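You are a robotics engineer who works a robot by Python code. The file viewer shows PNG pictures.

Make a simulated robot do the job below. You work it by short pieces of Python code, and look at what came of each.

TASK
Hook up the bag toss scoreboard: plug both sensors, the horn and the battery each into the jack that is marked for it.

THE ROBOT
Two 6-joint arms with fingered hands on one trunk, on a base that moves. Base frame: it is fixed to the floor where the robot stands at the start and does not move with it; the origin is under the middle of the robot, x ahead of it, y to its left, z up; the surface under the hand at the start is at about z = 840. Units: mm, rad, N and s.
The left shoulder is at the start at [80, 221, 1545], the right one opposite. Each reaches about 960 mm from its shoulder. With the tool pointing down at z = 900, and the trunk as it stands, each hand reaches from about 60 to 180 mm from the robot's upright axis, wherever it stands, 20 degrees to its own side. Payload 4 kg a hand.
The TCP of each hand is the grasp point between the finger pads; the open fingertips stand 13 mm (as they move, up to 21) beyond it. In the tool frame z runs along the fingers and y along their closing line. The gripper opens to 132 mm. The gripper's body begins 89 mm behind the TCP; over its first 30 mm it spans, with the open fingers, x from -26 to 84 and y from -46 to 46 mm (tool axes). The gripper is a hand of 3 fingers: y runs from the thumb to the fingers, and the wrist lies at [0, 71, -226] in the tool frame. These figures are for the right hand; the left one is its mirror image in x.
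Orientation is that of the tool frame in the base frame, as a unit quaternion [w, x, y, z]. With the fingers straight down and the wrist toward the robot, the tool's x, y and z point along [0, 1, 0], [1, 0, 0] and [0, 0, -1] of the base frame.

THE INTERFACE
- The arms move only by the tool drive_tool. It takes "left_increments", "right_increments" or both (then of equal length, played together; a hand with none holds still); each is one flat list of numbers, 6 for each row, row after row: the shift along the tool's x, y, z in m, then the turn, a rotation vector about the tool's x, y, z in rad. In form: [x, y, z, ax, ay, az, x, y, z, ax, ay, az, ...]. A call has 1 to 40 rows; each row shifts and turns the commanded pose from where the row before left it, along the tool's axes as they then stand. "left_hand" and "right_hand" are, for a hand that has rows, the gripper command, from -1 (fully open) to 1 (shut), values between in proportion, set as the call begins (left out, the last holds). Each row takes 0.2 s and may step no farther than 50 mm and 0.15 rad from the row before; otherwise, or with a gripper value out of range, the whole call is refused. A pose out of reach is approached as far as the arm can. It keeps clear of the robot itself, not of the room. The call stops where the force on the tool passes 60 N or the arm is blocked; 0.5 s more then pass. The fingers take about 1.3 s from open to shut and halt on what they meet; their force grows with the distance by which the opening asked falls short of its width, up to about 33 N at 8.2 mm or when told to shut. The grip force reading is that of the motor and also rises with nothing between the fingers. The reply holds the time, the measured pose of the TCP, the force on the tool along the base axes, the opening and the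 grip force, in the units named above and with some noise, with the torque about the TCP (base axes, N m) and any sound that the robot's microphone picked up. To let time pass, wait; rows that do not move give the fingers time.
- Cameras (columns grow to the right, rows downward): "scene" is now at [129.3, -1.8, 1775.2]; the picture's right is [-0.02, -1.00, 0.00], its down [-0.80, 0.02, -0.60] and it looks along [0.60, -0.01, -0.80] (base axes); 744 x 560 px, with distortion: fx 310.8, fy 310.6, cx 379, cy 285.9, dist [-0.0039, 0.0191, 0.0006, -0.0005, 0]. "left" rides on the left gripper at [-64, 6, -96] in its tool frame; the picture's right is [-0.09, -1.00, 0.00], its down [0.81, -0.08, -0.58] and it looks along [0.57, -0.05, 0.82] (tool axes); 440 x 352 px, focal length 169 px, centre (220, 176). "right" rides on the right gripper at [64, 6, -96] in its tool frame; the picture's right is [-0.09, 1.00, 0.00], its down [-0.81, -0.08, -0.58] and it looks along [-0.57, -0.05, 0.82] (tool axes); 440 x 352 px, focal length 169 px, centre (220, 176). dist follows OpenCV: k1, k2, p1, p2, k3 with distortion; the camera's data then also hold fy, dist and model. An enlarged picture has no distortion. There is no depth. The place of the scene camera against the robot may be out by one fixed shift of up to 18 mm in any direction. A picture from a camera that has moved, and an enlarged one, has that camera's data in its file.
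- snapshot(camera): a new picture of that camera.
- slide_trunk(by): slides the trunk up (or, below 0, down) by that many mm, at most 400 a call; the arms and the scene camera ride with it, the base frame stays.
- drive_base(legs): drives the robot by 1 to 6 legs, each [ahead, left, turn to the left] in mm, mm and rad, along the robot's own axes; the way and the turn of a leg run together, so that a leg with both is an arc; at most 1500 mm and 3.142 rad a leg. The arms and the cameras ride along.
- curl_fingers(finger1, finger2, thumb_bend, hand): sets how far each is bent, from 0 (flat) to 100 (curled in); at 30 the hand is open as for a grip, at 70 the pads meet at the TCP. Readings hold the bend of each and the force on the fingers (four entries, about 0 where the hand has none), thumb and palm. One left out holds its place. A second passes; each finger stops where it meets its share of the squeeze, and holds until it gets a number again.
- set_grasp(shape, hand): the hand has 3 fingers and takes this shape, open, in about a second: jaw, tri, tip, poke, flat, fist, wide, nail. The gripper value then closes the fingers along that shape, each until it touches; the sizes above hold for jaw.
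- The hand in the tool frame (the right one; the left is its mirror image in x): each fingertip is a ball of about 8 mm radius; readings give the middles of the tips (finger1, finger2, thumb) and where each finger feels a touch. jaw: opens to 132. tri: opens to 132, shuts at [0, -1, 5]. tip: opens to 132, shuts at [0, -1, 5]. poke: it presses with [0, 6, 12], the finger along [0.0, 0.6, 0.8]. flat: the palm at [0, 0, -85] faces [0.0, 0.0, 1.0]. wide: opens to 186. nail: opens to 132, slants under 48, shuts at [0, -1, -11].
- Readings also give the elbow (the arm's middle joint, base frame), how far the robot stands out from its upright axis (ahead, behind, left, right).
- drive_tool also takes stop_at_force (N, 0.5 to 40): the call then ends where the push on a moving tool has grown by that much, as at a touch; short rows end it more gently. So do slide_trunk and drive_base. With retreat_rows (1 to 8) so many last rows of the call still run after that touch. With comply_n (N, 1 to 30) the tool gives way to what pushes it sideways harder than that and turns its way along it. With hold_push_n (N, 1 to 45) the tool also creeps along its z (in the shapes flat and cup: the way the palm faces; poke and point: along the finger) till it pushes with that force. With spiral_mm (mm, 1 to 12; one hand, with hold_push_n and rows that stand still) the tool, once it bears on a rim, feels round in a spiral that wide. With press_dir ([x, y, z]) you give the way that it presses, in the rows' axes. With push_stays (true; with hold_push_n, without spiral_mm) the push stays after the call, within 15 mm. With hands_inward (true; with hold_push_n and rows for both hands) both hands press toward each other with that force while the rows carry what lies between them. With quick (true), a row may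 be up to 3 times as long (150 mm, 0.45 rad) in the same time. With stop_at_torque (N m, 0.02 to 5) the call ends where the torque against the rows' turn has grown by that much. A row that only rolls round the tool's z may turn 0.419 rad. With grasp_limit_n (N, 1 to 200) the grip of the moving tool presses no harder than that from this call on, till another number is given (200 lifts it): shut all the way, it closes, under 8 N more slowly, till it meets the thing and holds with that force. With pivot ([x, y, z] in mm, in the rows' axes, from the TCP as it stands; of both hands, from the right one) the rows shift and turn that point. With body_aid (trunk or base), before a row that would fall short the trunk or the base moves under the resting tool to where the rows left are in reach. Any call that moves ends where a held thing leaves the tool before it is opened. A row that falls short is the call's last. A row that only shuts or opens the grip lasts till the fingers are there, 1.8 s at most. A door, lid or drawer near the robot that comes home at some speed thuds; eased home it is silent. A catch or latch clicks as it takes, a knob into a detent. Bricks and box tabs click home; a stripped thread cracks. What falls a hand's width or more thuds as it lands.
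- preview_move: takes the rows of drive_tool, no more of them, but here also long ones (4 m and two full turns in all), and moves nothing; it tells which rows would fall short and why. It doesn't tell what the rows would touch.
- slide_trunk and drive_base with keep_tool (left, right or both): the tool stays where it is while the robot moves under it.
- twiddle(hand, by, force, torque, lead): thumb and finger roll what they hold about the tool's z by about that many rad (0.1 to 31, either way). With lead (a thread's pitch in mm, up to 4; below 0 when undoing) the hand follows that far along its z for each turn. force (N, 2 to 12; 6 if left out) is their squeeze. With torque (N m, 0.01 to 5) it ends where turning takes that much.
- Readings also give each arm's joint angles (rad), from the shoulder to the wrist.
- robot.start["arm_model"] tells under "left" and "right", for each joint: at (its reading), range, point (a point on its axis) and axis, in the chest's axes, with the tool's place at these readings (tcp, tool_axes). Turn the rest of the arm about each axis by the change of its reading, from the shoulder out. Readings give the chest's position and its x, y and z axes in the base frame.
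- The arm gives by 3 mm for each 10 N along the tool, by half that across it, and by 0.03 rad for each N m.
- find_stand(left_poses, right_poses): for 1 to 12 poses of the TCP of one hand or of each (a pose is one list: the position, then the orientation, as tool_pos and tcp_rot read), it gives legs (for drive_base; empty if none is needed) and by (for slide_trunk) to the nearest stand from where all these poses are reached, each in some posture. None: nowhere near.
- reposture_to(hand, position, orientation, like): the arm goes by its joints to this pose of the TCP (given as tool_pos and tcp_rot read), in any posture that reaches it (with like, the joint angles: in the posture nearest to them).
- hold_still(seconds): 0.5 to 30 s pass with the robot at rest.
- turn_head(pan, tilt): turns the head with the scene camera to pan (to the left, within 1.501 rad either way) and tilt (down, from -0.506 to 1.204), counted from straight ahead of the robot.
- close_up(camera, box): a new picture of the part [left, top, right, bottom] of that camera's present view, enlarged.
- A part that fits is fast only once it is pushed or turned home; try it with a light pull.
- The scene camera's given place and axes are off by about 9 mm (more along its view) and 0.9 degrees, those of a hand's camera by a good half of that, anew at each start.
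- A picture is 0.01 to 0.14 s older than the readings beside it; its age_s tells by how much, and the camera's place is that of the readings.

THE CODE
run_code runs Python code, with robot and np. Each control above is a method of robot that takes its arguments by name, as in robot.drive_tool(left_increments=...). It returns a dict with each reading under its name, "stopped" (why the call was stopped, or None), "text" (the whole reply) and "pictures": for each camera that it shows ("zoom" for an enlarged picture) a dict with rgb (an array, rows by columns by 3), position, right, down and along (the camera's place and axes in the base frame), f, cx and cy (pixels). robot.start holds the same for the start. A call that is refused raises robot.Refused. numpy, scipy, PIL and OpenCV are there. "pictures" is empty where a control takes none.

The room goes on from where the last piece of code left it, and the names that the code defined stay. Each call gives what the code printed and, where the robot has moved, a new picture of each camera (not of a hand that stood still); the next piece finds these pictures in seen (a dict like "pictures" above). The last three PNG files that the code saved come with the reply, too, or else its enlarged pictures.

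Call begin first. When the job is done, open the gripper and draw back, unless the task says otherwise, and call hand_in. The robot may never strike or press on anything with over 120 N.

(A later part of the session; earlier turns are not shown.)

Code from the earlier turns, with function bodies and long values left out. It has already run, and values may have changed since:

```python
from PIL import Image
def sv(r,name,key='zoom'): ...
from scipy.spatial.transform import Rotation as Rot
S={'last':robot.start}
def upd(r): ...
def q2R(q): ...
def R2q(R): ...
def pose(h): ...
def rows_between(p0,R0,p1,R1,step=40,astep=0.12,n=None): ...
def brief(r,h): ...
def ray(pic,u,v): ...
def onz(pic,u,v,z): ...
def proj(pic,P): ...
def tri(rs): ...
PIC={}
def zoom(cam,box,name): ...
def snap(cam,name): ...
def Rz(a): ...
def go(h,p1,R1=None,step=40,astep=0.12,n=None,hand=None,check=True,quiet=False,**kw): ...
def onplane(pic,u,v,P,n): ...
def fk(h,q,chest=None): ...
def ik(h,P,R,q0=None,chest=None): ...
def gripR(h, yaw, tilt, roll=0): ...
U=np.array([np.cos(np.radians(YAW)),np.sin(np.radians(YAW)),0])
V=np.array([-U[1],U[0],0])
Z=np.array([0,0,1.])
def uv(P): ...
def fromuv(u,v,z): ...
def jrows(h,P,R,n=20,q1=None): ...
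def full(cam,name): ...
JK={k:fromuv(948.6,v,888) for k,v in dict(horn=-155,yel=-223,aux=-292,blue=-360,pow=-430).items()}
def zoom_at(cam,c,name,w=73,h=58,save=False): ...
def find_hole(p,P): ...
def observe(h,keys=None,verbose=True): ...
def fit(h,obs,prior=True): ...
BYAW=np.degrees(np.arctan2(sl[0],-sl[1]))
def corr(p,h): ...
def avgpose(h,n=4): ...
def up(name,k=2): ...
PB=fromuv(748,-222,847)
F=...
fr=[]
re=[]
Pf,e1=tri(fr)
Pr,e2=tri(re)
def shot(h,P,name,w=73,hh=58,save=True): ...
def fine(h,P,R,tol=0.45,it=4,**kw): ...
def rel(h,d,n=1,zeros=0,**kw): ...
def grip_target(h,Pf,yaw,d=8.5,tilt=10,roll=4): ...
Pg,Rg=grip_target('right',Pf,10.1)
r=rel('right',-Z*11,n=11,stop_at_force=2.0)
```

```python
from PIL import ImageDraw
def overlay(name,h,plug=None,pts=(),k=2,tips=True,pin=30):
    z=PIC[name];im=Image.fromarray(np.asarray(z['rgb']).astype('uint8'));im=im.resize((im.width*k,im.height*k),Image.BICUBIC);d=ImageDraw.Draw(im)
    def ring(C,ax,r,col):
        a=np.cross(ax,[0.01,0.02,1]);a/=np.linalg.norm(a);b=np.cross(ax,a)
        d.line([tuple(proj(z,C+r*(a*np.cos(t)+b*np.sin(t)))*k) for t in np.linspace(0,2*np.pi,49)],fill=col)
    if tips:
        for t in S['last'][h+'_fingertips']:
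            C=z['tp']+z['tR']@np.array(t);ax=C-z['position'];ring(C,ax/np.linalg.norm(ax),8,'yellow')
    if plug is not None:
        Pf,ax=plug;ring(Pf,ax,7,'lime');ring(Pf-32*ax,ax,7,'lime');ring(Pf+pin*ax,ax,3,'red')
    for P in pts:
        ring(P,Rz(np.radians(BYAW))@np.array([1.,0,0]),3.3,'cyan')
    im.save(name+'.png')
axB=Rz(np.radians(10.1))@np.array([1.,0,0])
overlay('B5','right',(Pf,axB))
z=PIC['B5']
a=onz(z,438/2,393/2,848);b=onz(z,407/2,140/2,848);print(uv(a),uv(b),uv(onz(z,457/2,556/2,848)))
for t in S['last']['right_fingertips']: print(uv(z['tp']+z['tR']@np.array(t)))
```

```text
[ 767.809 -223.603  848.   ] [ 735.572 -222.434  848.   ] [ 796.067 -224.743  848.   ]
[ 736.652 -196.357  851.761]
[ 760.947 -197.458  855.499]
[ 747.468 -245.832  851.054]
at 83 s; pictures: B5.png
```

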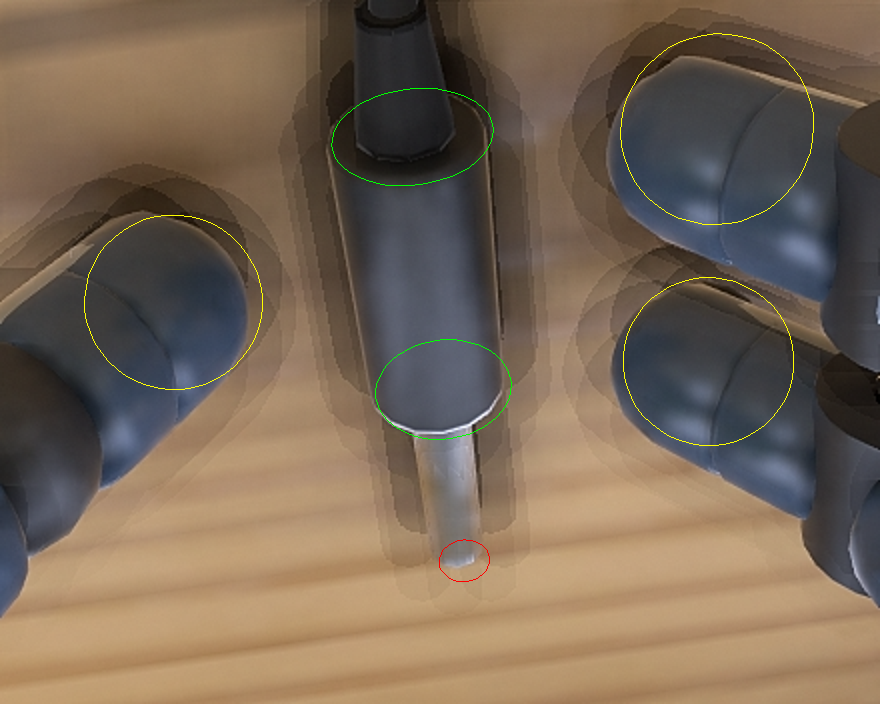

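```python
r=rel('right',-U*2.3-V*0.8+Z*1.0,n=1,zeros=1)
for i in range(7):
    r=rel('right',-Z*0.6,n=1,zeros=3)
    mf=r.get('right_mean force');print('   mean',mf,r['right_finger forces'])
    if mf[2]>1.2: break
z=shot('right',Pf-U*5,'B5',110,88);overlay('B5','right',(Pf,axB))
```

```text
uvz [ 743.688 -222.994  857.4  ] F [-0.447  0.3   -0.5  ] w 32.1 g 0.1 stop None
uvz [ 743.688 -222.994  857.5  ] F [-0.483  0.614  0.4  ] w 32.1 g 0.1 stop None
   mean [0.13, -0.38, 0.01] [0.0, 0.0, 0.0, 0.0, 0.0, 0.1]
uvz [ 743.751 -222.701  856.9  ] F [-0.424 -1.034  1.3  ] w 32.5 g 0.2 stop None
   mean [0.43, -0.46, 2.22] [0.0, 0.0, 0.0, 0.1, 1.9, 0.1]
at 86 s; pictures: scene, B5.png
```

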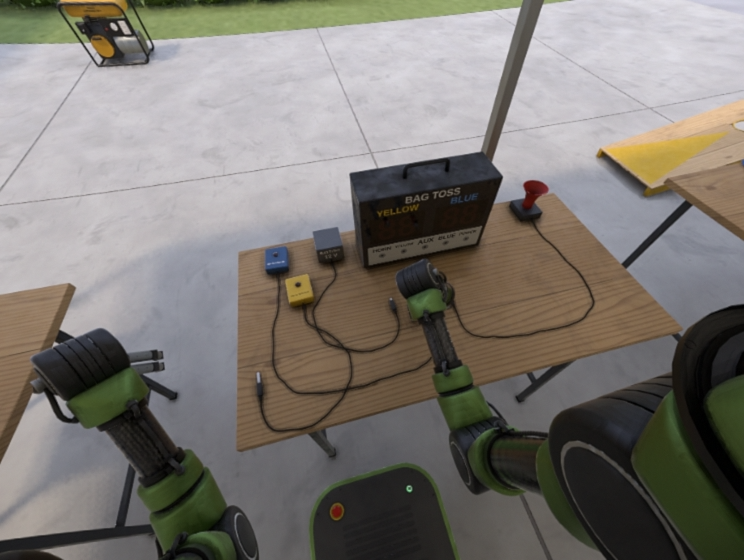

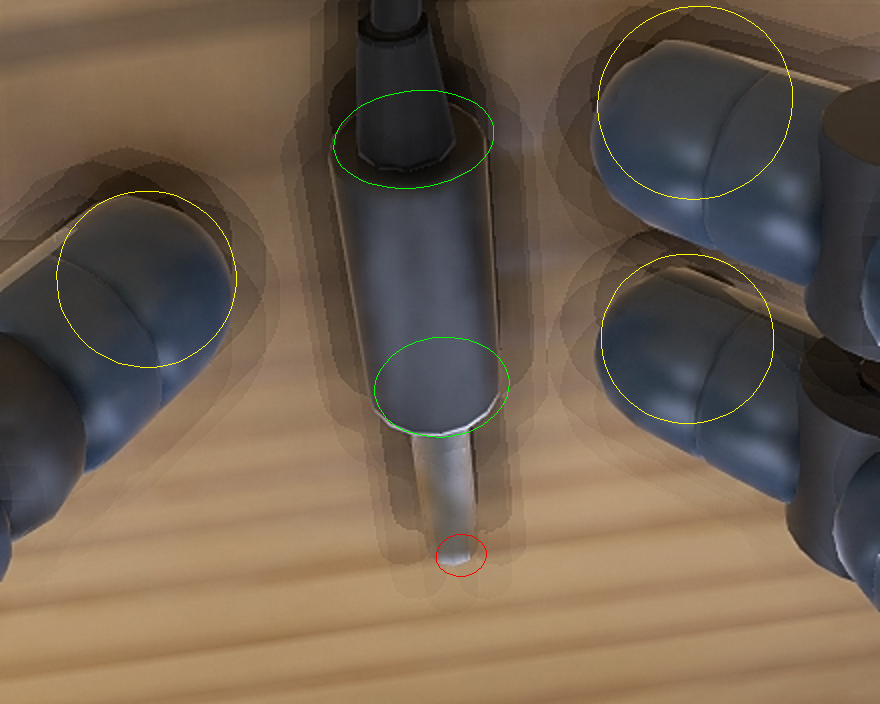

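```python
r=rel('right',Z*0.8+U*0.5,n=1,zeros=1)
r=rel('right',[0,0,0],n=1,zeros=6,hand=1.0,grasp_limit_n=7)
print(r['right_finger forces'],r['right_fingertips'])
z=shot('right',Pf-U*5,'B5',110,88);overlay('B5','right',(Pf,axB))
r=rel('right',[0,0,0],n=1,zeros=4,hand=1.0,grasp_limit_n=22)
print(r['right_finger forces'],r['right_fingertips'])
z=shot('right',Pf-U*5,'B6',110,88);overlay('B6','right',(Pf,axB))
print(r['text'])
```

```text
uvz [ 744.687 -223.105  856.9  ] F [1.571 0.177 1.7  ] w 32.6 g 0.2 stop None
uvz [ 745.058 -223.286  857.4  ] F [-0.705  0.048 -0.3  ] w 9.0 g 4.8 stop None
[2.4, 2.0, 0.1, 0.1, 3.9, 0.1] [[11.8, 12.2, 4.9], [-12.3, 10.9, 4.7], [0.0, -12.2, 3.6]]
uvz [ 745.058 -223.286  857.4  ] F [-0.406  0.495  0.3  ] w 9.0 g 5.1 stop None
[2.3, 2.1, 0.0, 0.0, 4.1, 0.0] [[11.8, 12.2, 4.9], [-12.3, 10.9, 4.7], [0.0, -12.2, 3.6]]
time_s: 89.7
left_tool_pos: [589.4, 566.4, 1008.2]
left_tcp_rot: [-0.023, 0.971, 0.105, 0.213]
left_force: [0.3, -0.5, -0.3]
left_mean force: [-0.18, 0.07, 0.35]
left_ft_torque: [-0.02, 0.0, 0.03]
left_gripper_width: 45.9
left_grip_force: 0.0
left_shape: jaw
left_bend: [56.0, 56.0, 56.0]
left_finger forces: [0.0, 0.1, 0.1, 0.0, 0.0, 0.0]
left_fingertips: [[-12.2, 30.7, 4.4], [11.6, 32.0, 5.4], [-0.6, -31.6, 3.5]]
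left_joint angles: [0.351, 0.01, 0.0, 2.339, -0.522, -1.686, -2.002]
left_elbow: [281.6, 332.5, 1003.0]
right_tool_pos: [775.2, -63.5, 857.4]
right_tcp_rot: [0.084, -0.085, 0.992, 0.043]
right_force: [-0.5, 0.4, 0.3]
right_mean force: [0.06, -0.13, 0.59]
right_ft_torque: [0.01, 0.02, 0.03]
right_gripper_width: 9.0
right_grip_force: 5.1
right_shape: jaw
right_bend: [67.0, 68.0, 67.0]
right_finger forces: [2.3, 2.1, 0.0, 0.0, 4.1, 0.0]
right_fingertips: [[11.8, 12.2, 4.9], [-12.3, 10.9, 4.7], [0.0, -12.2, 3.6]]
right_touch: [[11.8, 5.7, 7.0], [-11.1, 5.0, 8.8], [0.3, -6.0, 6.6]]
right_joint angles: [-0.058, 0.073, 0.0, 1.847, -0.654, -1.772, -1.593]
right_elbow: [403.7, -103.3, 1003.3]
right joints allow a turn about the tool's z of: [0.349, -1.396]
trunk travel left (down, up): [-627.0, 213.0]
robot x, y, heading: [214.8, 74.7, 0.214]
stands out: [541.0, 290.0, 470.0, 315.0]
chest position: [216.2, 77.9, 1374.2]
chest axes: [[0.9779, 0.2092, -0.0018], [-0.2092, 0.9779, -0.0003], [0.0017, 0.0007, 1.0]]
head pan, tilt: [-0.25, 0.949]
at 90 s; pictures: scene, right, B5.png, B6.png
```

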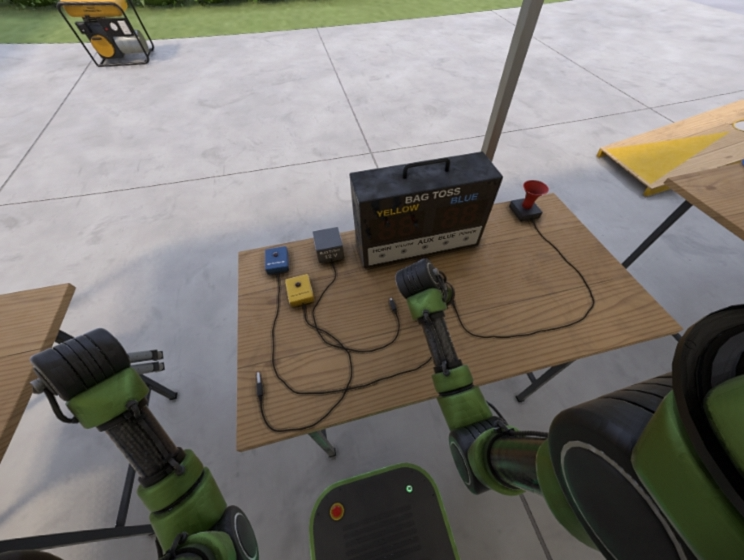

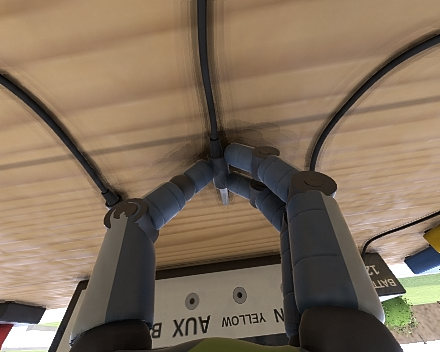

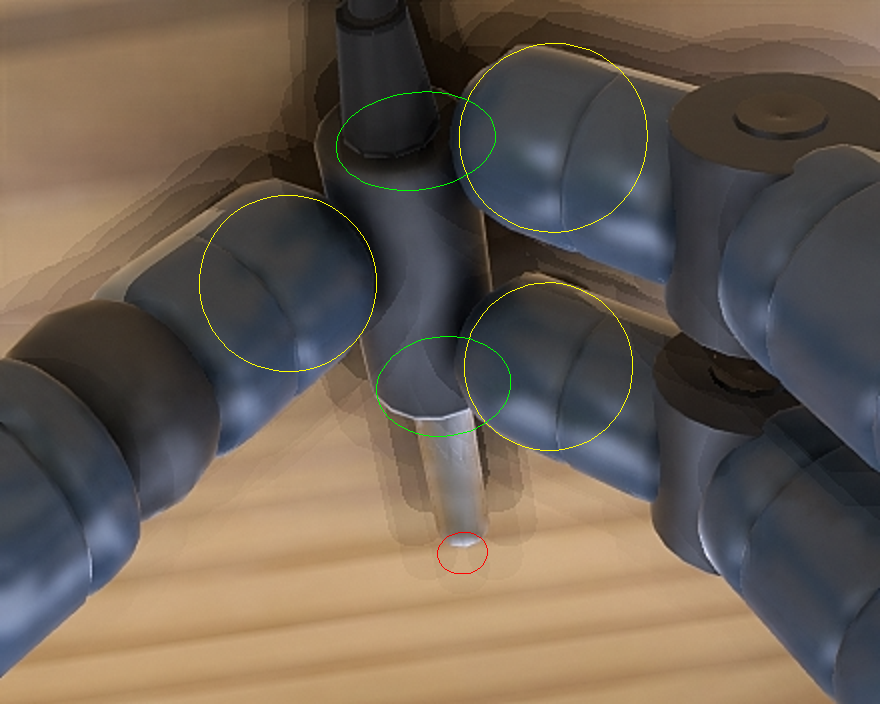

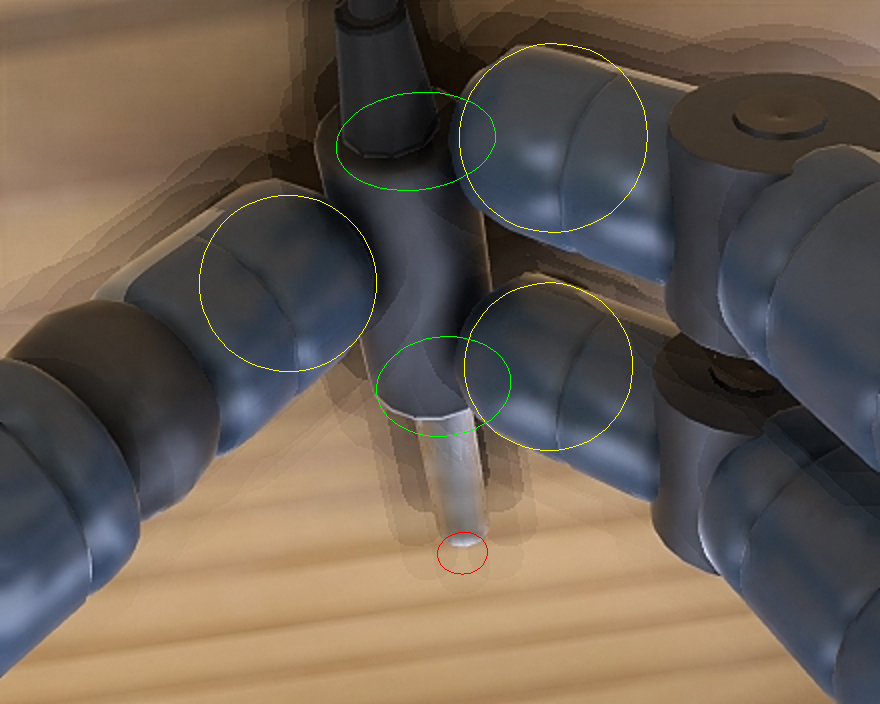

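```python
r=rel('right',[0,0,0],n=1,zeros=3,hand=0.5)
r=rel('right',Z*40,n=4)
r=upd(robot.set_grasp(shape='nail',hand='right'))
r=rel('right',[0,0,0],n=1,zeros=4,hand=0.55,grasp_limit_n=200)
print(r['right_fingertips'])
go('right',fromuv(750,-223,865),gripR('right',10,7,3))
z=shot('right',Pf-U*5,'B7',110,88);overlay('B7','right',(Pf,axB))
p,R=pose('right');W=p+R@np.array([0,71,-226]);c=proj(seen['scene'],W);print(c)
z=zoom('scene',[c[0]-62,c[1]-40,c[0]+62,c[1]+53],'wr');print(z['f'],(W-z['position'])@z['along'],proj(z,W))
```

```text
uvz [ 744.96  -223.265  857.4  ] F [-0.021 -0.098  0.6  ] w 34.0 g 0.1 stop None
uvz [ 742.574 -221.02   896.5  ] F [-0.21   0.454  0.7  ] w 34.0 g 0.0 stop None
uvz [ 742.631 -221.236  896.3  ] F [ 0.006  0.51  -0.2  ] w 29.8 g 0.1 stop None
[[11.5, 21.5, -10.5], [-11.8, 22.7, -10.7], [-0.9, -23.6, -12.3]]
right t 97.5 pos [781.8, -63.5, 866.5] q [0.056, -0.083, 0.994, 0.03] F [0.0, 0.2, 0.2] w 29.8 g 0.0 stop None
[414.111 266.913]
1863.2 653.1050878289844 [372.572 249.985]
at 97 s; pictures: scene, right, B7.png, wr.png
```

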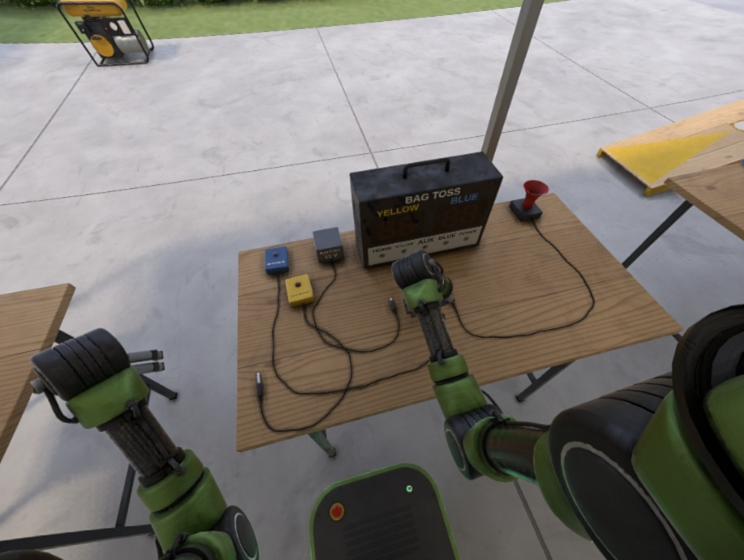

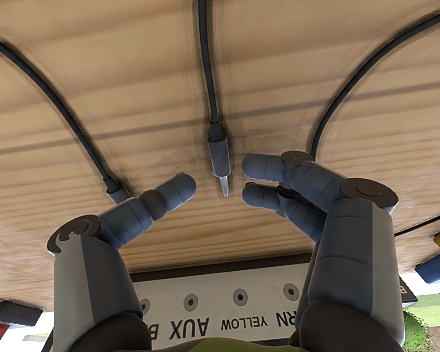

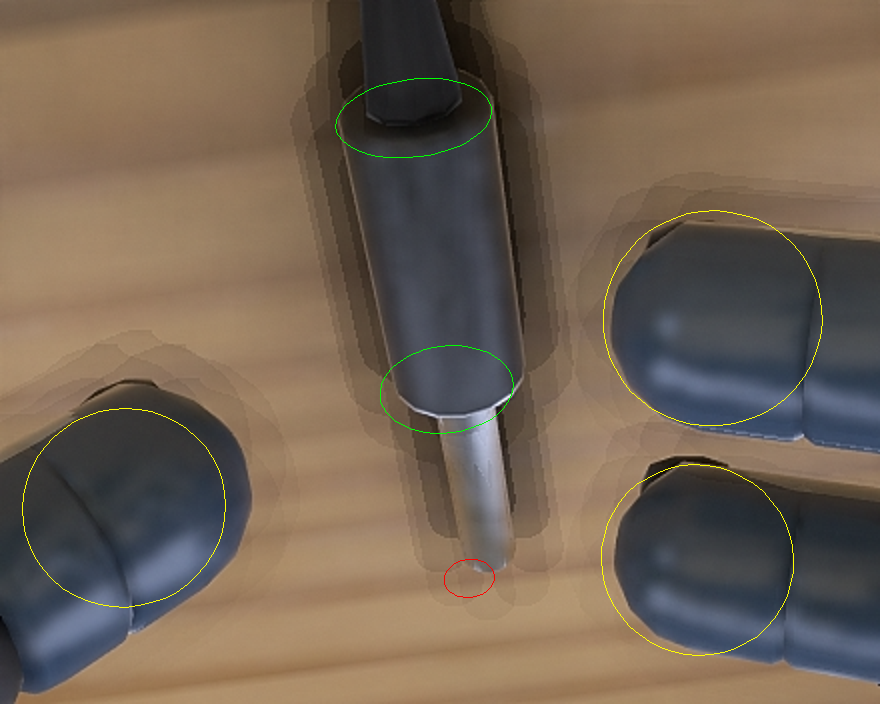

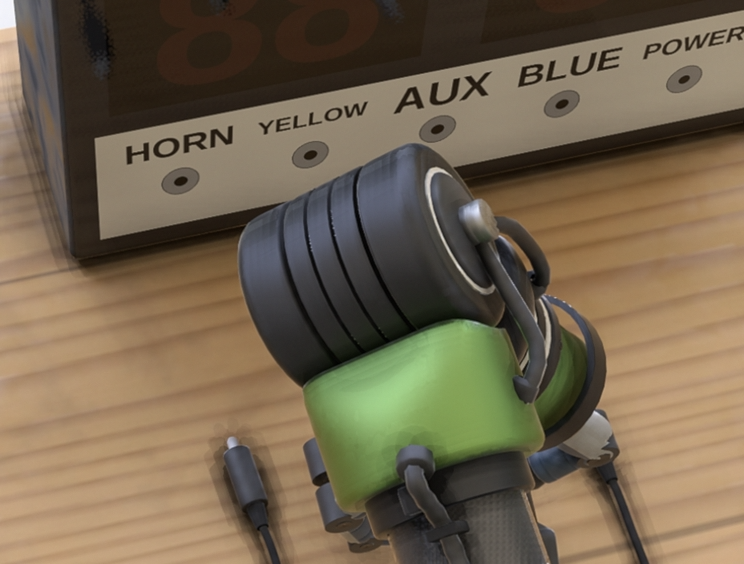

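```python
def plug_from(name,front,rear,tip=None,zz=848,k=2):
    z=PIC[name];a=onz(z,front[0]/k,front[1]/k,zz);b=onz(z,rear[0]/k,rear[1]/k,zz)
    d=(a if tip is None else onz(z,tip[0]/k,tip[1]/k,zz))-b;yaw=np.degrees(np.arctan2(d[1],d[0]));ax=d/np.linalg.norm(d)
    print('front',uv(a),'len',np.linalg.norm(a-b),'yaw',yaw,'total',np.linalg.norm(d))
    return (a+b)/2+16*ax,yaw,ax
Pf,yw,axB=plug_from('B7',(460.5,383.5),(417,111),(488,560))
def grip_target(h,Pf,yaw,d=8.5,tilt=7,roll=3):
    R=gripR(h,yaw,tilt,roll if h=='right' else -roll);ax=Rz(np.radians(yaw))@np.array([1.,0,0])
    G=Pf-ax*(d+12*np.cos(np.radians(tilt)))+Z*3.0
    return G-R@np.array([0,-0.4,-11.3]),R
Pg,Rg=grip_target('right',Pf,yw,d=8);print(uv(Pg))
r=go('right',Pg+Z*8,Rg)
r=go('right',Pg+Z*4,Rg)
def touch_down(h,fz=2.0,step=0.7,nmax=16):
    for i in range(nmax):
        p,R=pose(h);row=list(R.T@(-Z*step)/1000)+[0,0,0]
        r=upd(robot.drive_tool(**{h+'_increments':[float(v) for v in row+[0]*18]}))
        mf=r[h+'_mean force']
        if mf[2]>fz or r['stopped']: break
    print('touch',i,uv(pose(h)[0]),mf,r[h+'_finger forces'],r.get(h+'_touch'),r['stopped'])
    return r
r=touch_down('right',2.5)
z=shot('right',Pf-U*5,'B8',110,88);overlay('B8','right',(Pf,axB))
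```

```text
front [ 766.79  -221.427  848.   ] len 32.159989416017154 yaw 12.116345114917195 total 59.775293400468044
[ 748.175 -220.499  839.821]
right t 98.3 pos [778.3, -60.1, 846.9] q [0.059, -0.103, 0.992, 0.03] F [0.7, 0.3, -0.4] w 29.8 g 0.1 stop None
right t 99.0 pos [778.0, -60.3, 844.1] q [0.059, -0.104, 0.992, 0.034] F [0.1, 0.4, 0.4] w 29.8 g 0.0 stop None
touch 6 [ 748.379 -221.129  840.8  ] [0.49, -0.98, 3.94] [0.0, 0.0, 0.1, 0.0, 3.8, 0.0] [None, None, [5.0, -23.6, -1.5]] None
at 105 s; pictures: scene, right, B8.png
```

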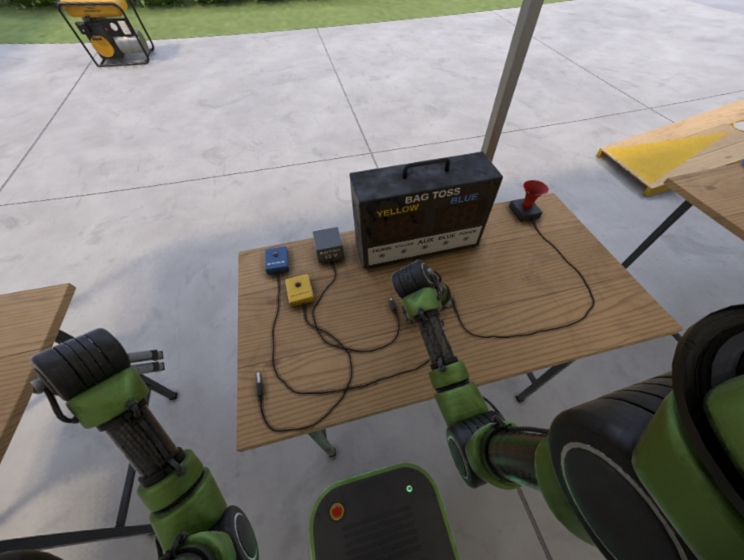

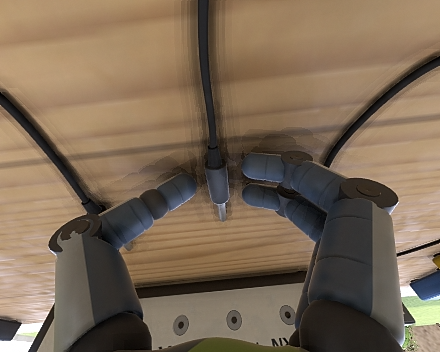

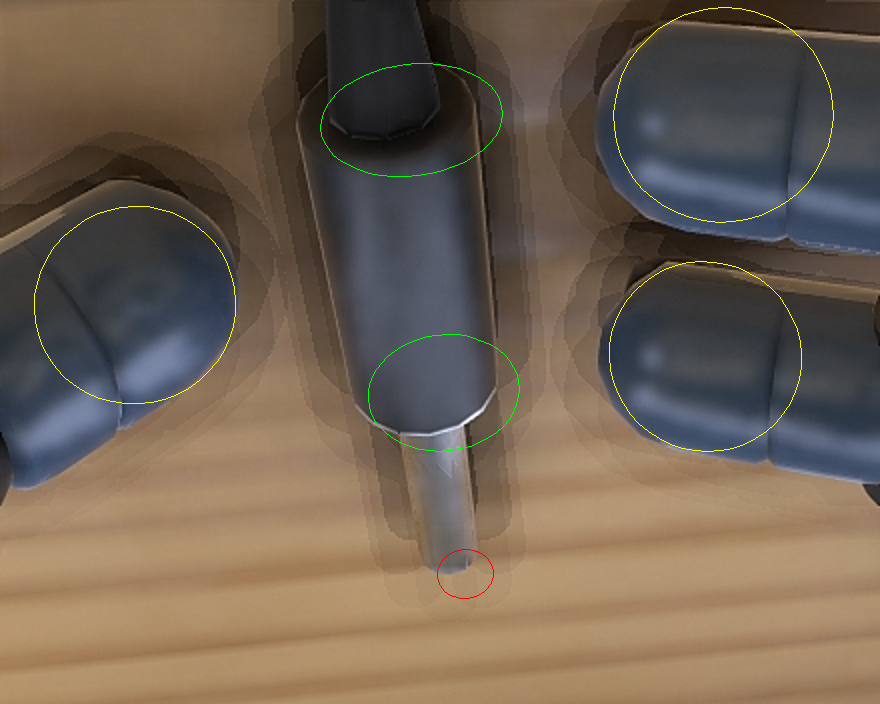

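```python
def turn_about(h,piv_tool,rv_base,extra=np.zeros(3),zeros=3,n=1,**kw):
    p,R=pose(h);C=p+R@np.array(piv_tool,float);dR=Rot.from_rotvec(rv_base).as_matrix()
    rows=rows_between(p,R,C+dR@(p-C)+extra,dR@R,n=n)
    a={h+'_increments':rows+[0.]*6*zeros}
    r=upd(robot.drive_tool(**a,**kw));p,R=pose(h)
    print(uv(p),r.get(h+'_mean force'),r[h+'_finger forces'],r.get(h+'_touch'),r['stopped'])
    return r
for i in range(5):
    r=turn_about('right',[0,-23.6,-1.5],-U*np.radians(0.9))
    if max(r['right_finger forces'][:2])>0.6: break
p,R=pose('right');print(R[2])
for t in r['right_fingertips']: print(uv(p+R@np.array(t)))
```

```text
[ 748.406 -220.521  840.3  ] [0.36, -0.27, 2.88] [0.0, 0.0, 0.0, 0.0, 2.8, 0.0] [None, None, [4.9, -23.3, -2.5]] None
[ 747.673 -221.081  839.9  ] [0.69, -0.33, 2.12] [0.0, 0.0, 0.0, 0.1, 2.7, 0.0] [None, None, [4.7, -23.0, -1.2]] None
[ 747.658 -220.669  839.6  ] [0.85, -0.73, 3.52] [0.0, 0.0, 0.0, 0.0, 3.6, 0.1] [None, None, [4.5, -22.7, -0.8]] None
[ 748.815 -219.075  839.5  ] [0.59, -0.79, 3.09] [0.7, 0.1, 0.0, 0.0, 2.9, 0.0] [[15.5, 18.3, -3.1], None, [5.1, -23.7, -0.6]] None
[-0.124 -0.009 -0.992]
[ 735.435 -197.124  849.129]
[ 759.137 -196.235  851.367]
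[ 748.257 -242.562  852.033]
at 109 s; pictures: scene, right
```

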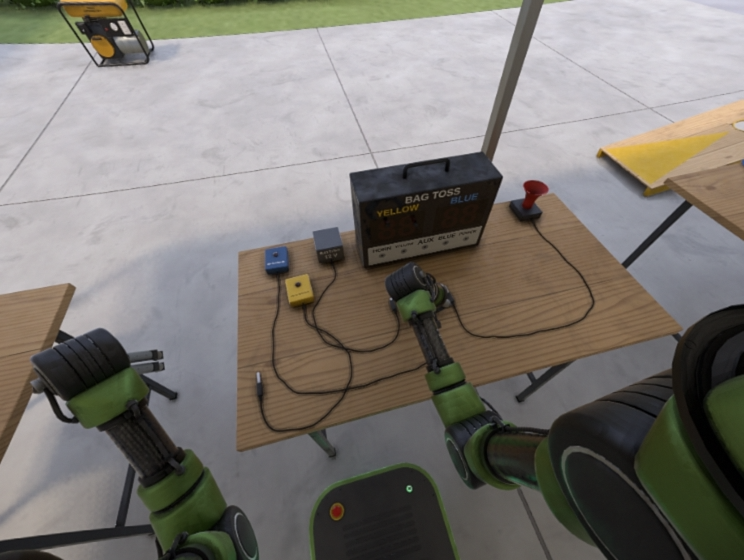

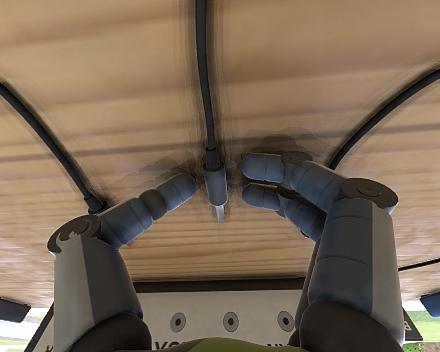

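```python
r=rel('right',[0,0,0],n=1,zeros=5,hand=1.0,grasp_limit_n=5,hold_push_n=3)
print(r['right_finger forces'],r['right_fingertips'],r.get('right_touch'))
z=shot('right',Pf-U*5,'B9',110,88);overlay('B9','right',(Pf,axB))
r=rel('right',[0,0,0],n=1,zeros=5,hand=1.0,grasp_limit_n=18)
print(r['right_finger forces'],r['right_fingertips'],r.get('right_touch'))
z=shot('right',Pf-U*5,'B10',110,88);overlay('B10','right',(Pf,axB))
```

```text
uvz [ 747.007 -219.406  838.6  ] F [-0.314 -0.035  1.8  ] w 10.9 g 5.3 stop None
[1.7, 2.3, 0.0, 0.1, 5.4, 0.1] [[11.6, 13.2, -11.4], [-11.8, 11.7, -11.4], [-0.7, -14.1, -13.5]] [[11.9, 6.9, -10.8], [-10.3, 5.9, -8.4], [1.6, -7.8, -8.2]]
uvz [ 746.951 -219.19   838.3  ] F [1.026 0.498 0.7  ] w 9.3 g 17.5 stop None
[7.9, 7.6, 0.1, 0.0, 14.8, 0.1] [[12.7, 11.3, -11.2], [-11.8, 11.7, -11.4], [0.2, -12.4, -13.1]] [[11.7, 7.2, -11.0], [-12.2, 5.8, -9.4], [0.5, -7.1, -10.7]]
at 112 s; pictures: scene, right, B9.png, B10.png
```

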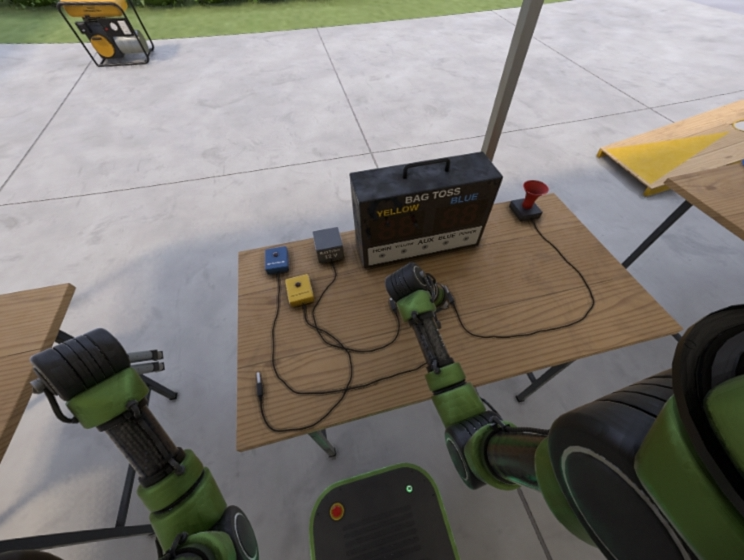

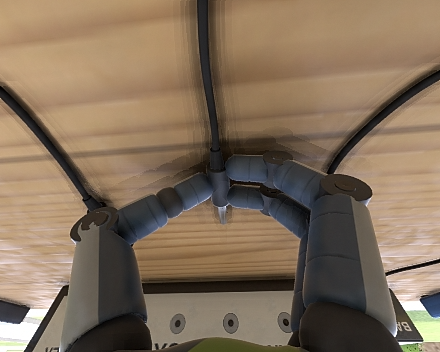

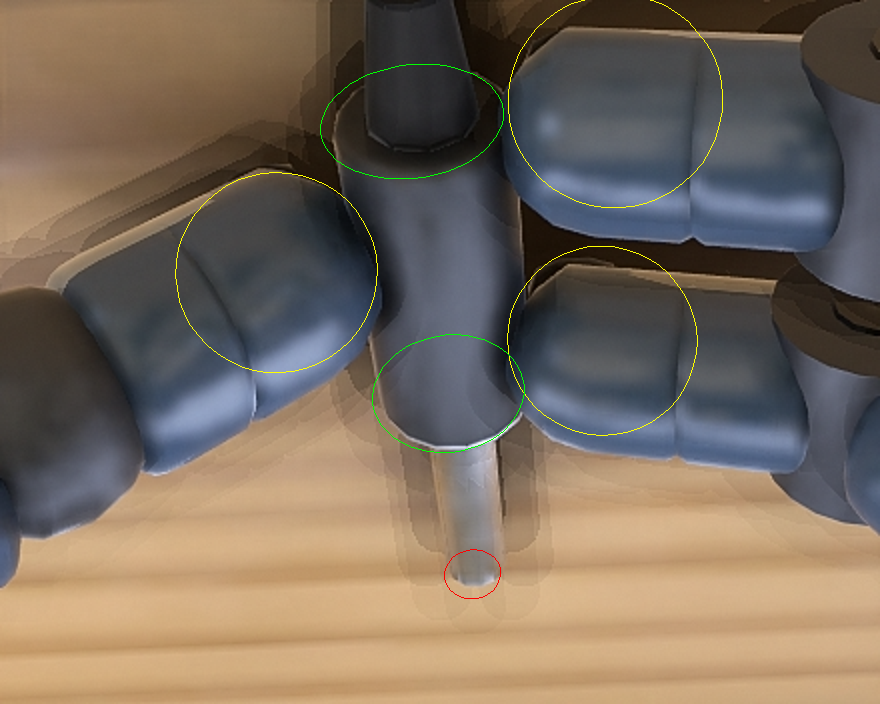

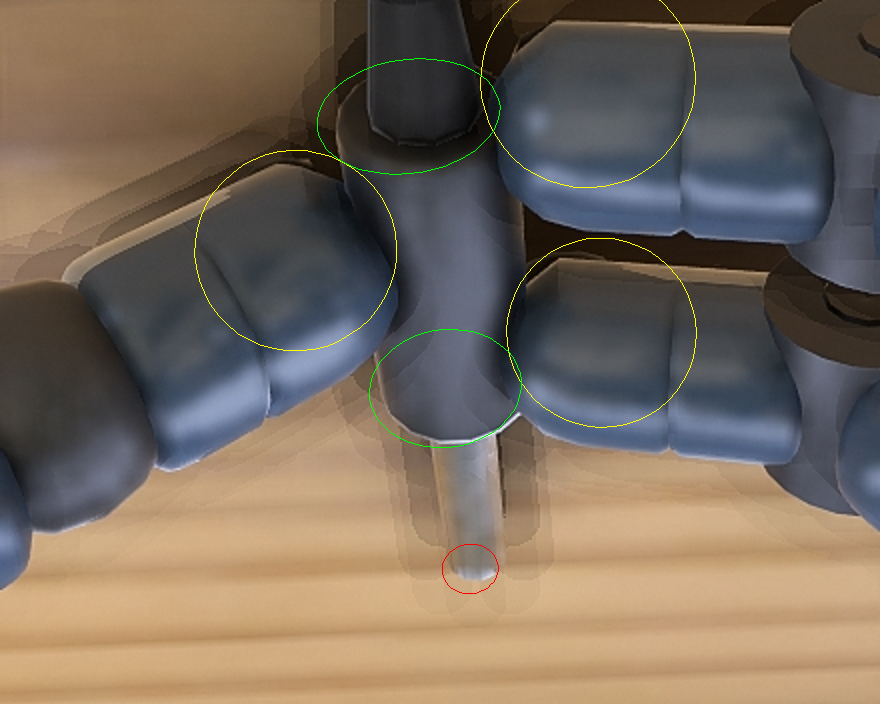

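```python
pG,RG=pose('right')
Pf,yw,axB=plug_from('B10',(455,392),(425,126),(474,562),zz=847.5)
PLUG=dict(f=RG.T@(Pf-pG),ax=RG.T@axB);print(PLUG)
BOX=[165,135,275,223]
def held(h,name,box=None,pts=(),pin=30):
    snap(h,'cur');z=corr(zoom(h,box or BOX,name),h);z['tp'],z['tR']=pose(h);PIC[name]=z
    overlay(name,h,(z['tp']+z['tR']@PLUG['f'],z['tR']@PLUG['ax']),pts=pts,tips=False,pin=pin);return z
BOX=[165,150,275,238]
held('right','H0')
r=rel('right',Z*56,n=7,zeros=2)
print(r['right_finger forces'],r['right_fingertips'],r.get('right_touch'))
held('right','H1')
```

```text
front [ 768.195 -220.681  847.5  ] len 31.794968561048858 yaw 11.493768570643452 total 59.85554156345891
{'f': array([-22.315,  -1.628,  -6.477]), 'ax': array([-0.992, -0.012,  0.124])}
uvz [ 747.602 -220.453  891.8  ] F [-0.658  0.753  0.   ] w 9.3 g 17.7 stop None
[7.5, 7.5, 0.1, 0.0, 14.6, 0.0] [[12.7, 11.3, -11.2], [-11.8, 11.7, -11.4], [0.2, -12.4, -13.1]] [[12.2, 6.9, -10.7], [-12.5, 5.8, -8.7], [0.4, -7.4, -11.8]]
at 114 s; pictures: scene, right, H0.png, H1.png
```

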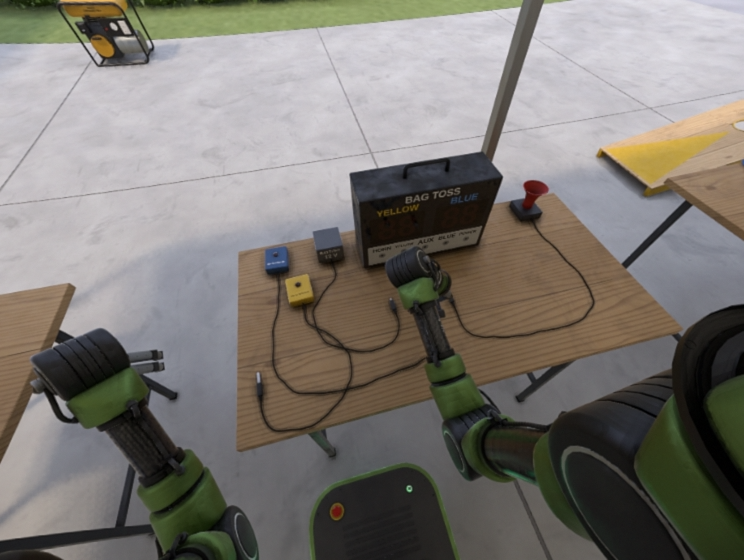

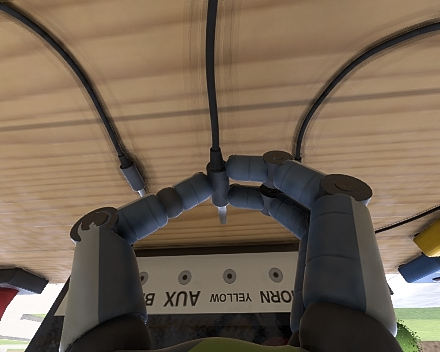

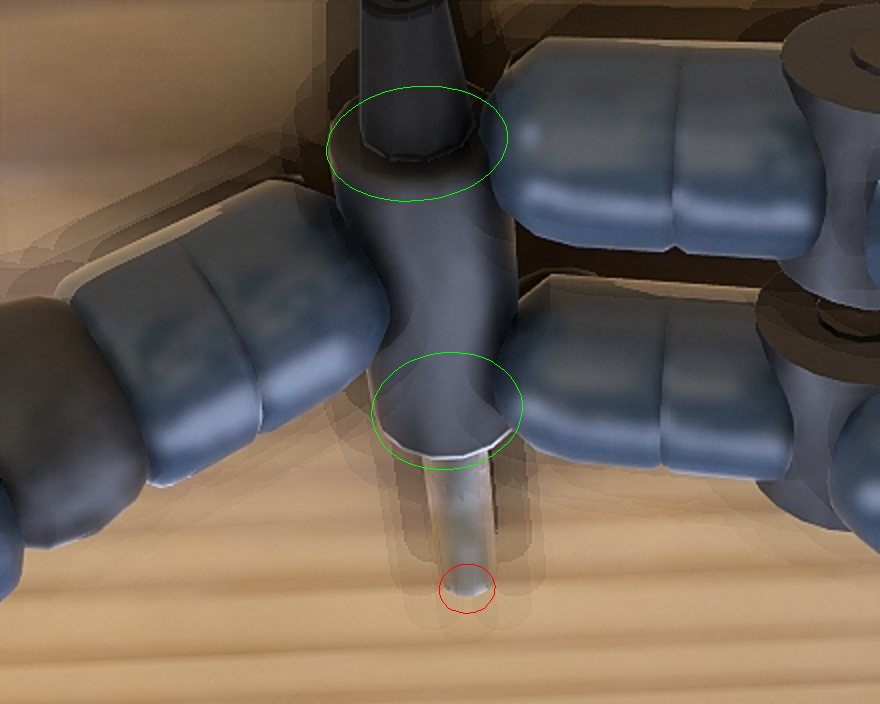

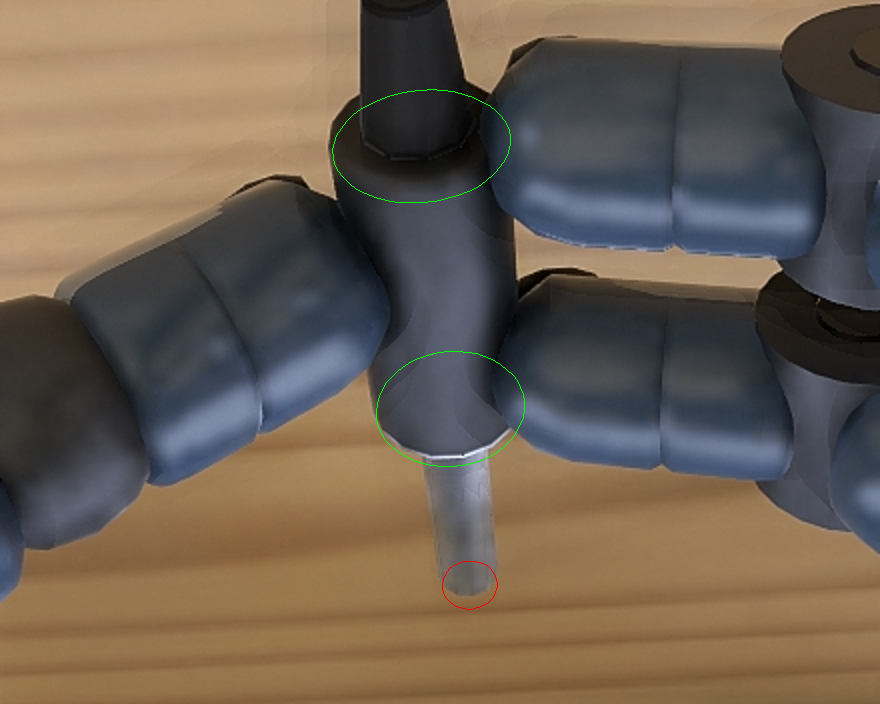

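```python
N=Rz(np.radians(BYAW))@np.array([1.,0,0]);L=np.cross(Z,N)
def align_R(h,pitch=0):
    p,R=pose(h);a=R@PLUG['ax'];t=Rot.from_rotvec(L*np.radians(pitch)).apply(N)
    v=np.cross(a,t);return Rot.from_rotvec(v/ max(np.linalg.norm(v),1e-9)*np.arcsin(np.linalg.norm(v))).as_matrix()@R
def tcp_for(J,gap,R,pin=28): return J-N*gap-R@(PLUG['f']+pin*PLUG['ax'])
def tipstate(h,J,pin=28):
    p,R=pose(h);t=p+R@(PLUG['f']+pin*PLUG['ax'])-J;a=R@PLUG['ax']
    return np.array([t@N,t@L,t[2]]),np.degrees([a@L,a[2]])
Ri=align_R('right')
p,R=pose('right')
go('right',p+U*70-V*30+Z*5,Ri,step=12)
go('right',tcp_for(JK['blue'],22,Ri),Ri,step=12)
print(tipstate('right',JK['blue']))
r=S['last'];print(r['right_joint angles'],r['right_elbow'])
held('right','H2',box=[165,170,275,258],pts=[JK['blue']],pin=28)
```

```text
right t 115.5 pos [851.5, -74.2, 896.4] q [0.063, -0.116, 0.991, 0.002] F [-0.3, 0.3, -1.0] w 9.2 g 17.2 stop None
right t 119.1 pos [945.0, -170.2, 884.7] q [0.062, -0.116, 0.991, 0.003] F [-0.2, -0.5, 0.5] w 8.5 g 17.8 stop None
(array([-20.901,   0.302,   1.66 ]), array([ 0.201, -0.004]))
[0.182, 0.517, 0.0, 1.285, -0.665, -1.524, -1.792] [557.5, -116.8, 1067.7]
at 119 s; pictures: scene, right, H2.png
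```

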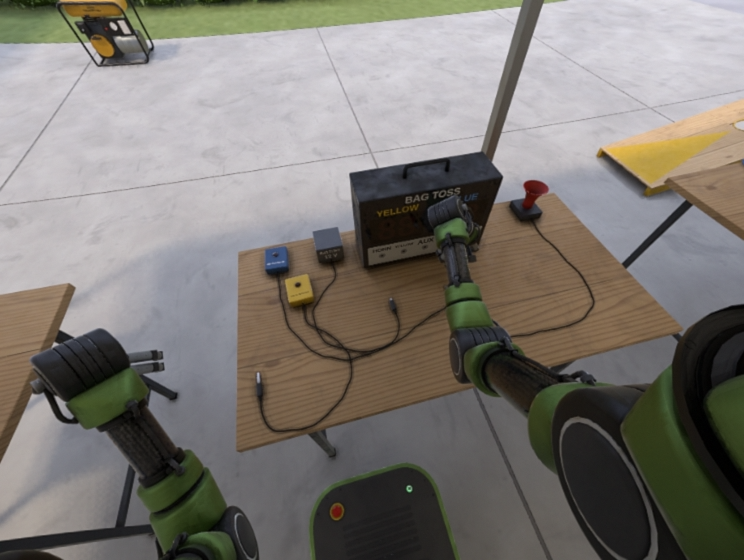

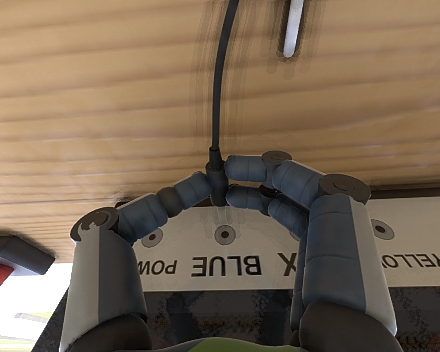

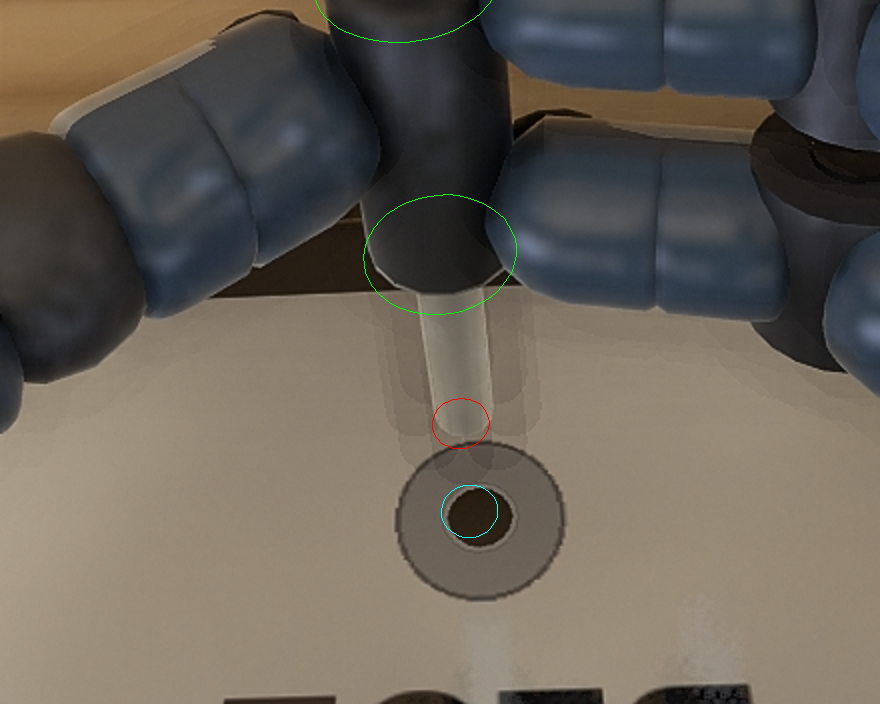

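```python
def seen_hole(h,key,name='hz'):
    p=corr(snap(h,'cur'),h);z=corr(zoom_at(h,proj(p,JK[key]),name),h);b=find_hole(z,JK[key])
    if b is None: print('no hole');return None
    o,d=ray(z,b[1],b[2]);P=o+d*((JK[key]-o)@N)/(d@N);dz=(P-z['position'])@z['along']
    print('hole off',((P-JK[key])@L).round(2),(P-JK[key])[2].round(2),'dia',round(b[4]*dz/z['f'],2));return P
def relN(h,n_,l_,z_,**kw): return rel(h,N*n_+L*l_+Z*z_,**kw)
for gap in (12,9):
    J=seen_hole('right','blue');e,a=tipstate('right',J);print(e,a)
    r=relN('right',-gap-e[0],-e[1],-e[2],n=2,zeros=2)
J=seen_hole('right','blue');print(tipstate('right',J if J is not None else JK['blue']))
held('right','H2',box=[185,185,265,249],pts=[JK['blue']],pin=28)
```

```text
hole off 1.22 0.88 dia 7.32
[-20.901  -0.917   0.785] [ 0.201 -0.004]
uvz [ 897.678 -362.356  883.7  ] F [-0.308  0.474 -0.1  ] w 8.5 g 18.0 stop None
hole off -0.27 -0.61 dia 7.47
[-12.181   1.104   1.275] [ 0.201 -0.004]
uvz [ 901.348 -363.852  882.4  ] F [-0.88   0.187  0.8  ] w 8.9 g 17.8 stop None
hole off -0.05 0.15 dia 7.48
(array([-8.523, -0.641, -0.794]), array([ 0.201, -0.004]))
at 121 s; pictures: scene, right, H2.png
```

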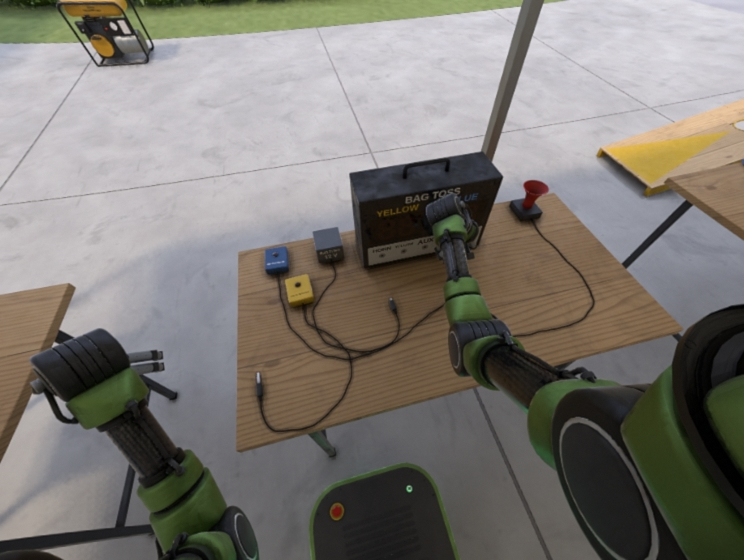

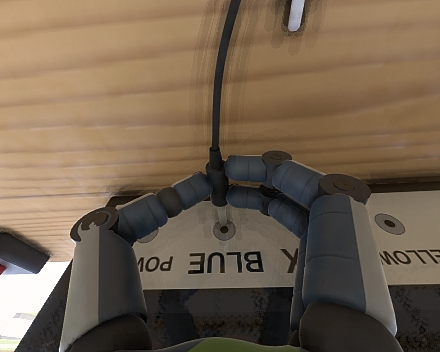

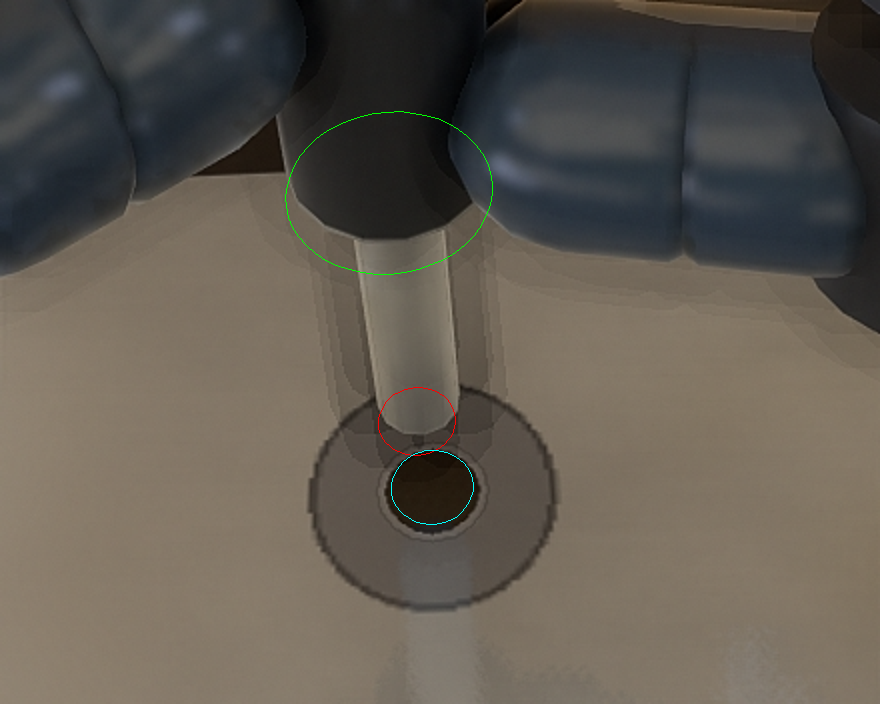

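```python
r=relN('right',2,0.4,0.5,n=1,zeros=2)
print(tipstate('right',JK['blue']))
held('right','H2',box=[185,185,265,249],pts=[JK['blue']],pin=28)
r=relN('right',14,0,0,n=14,stop_at_force=4)
print(tipstate('right',JK['blue']),r['right_ft_torque'])
held('right','H3',box=[185,185,265,249],pts=[JK['blue']],pin=28)
```

```text
uvz [ 902.798 -362.32   883.9  ] F [-0.027 -0.608 -1.1  ] w 8.9 g 18.1 stop None
(array([-7.061,  0.833,  0.86 ]), array([ 0.201, -0.004]))
uvz [ 917.109 -362.806  884.9  ] F [0.216 0.056 0.1  ] w 8.7 g 18.2 stop None
(array([7.248, 0.335, 1.859]), array([ 0.315, -0.006])) [-0.02, 0.02, -0.01]
at 125 s; pictures: scene, right, H2.png, H3.png
```

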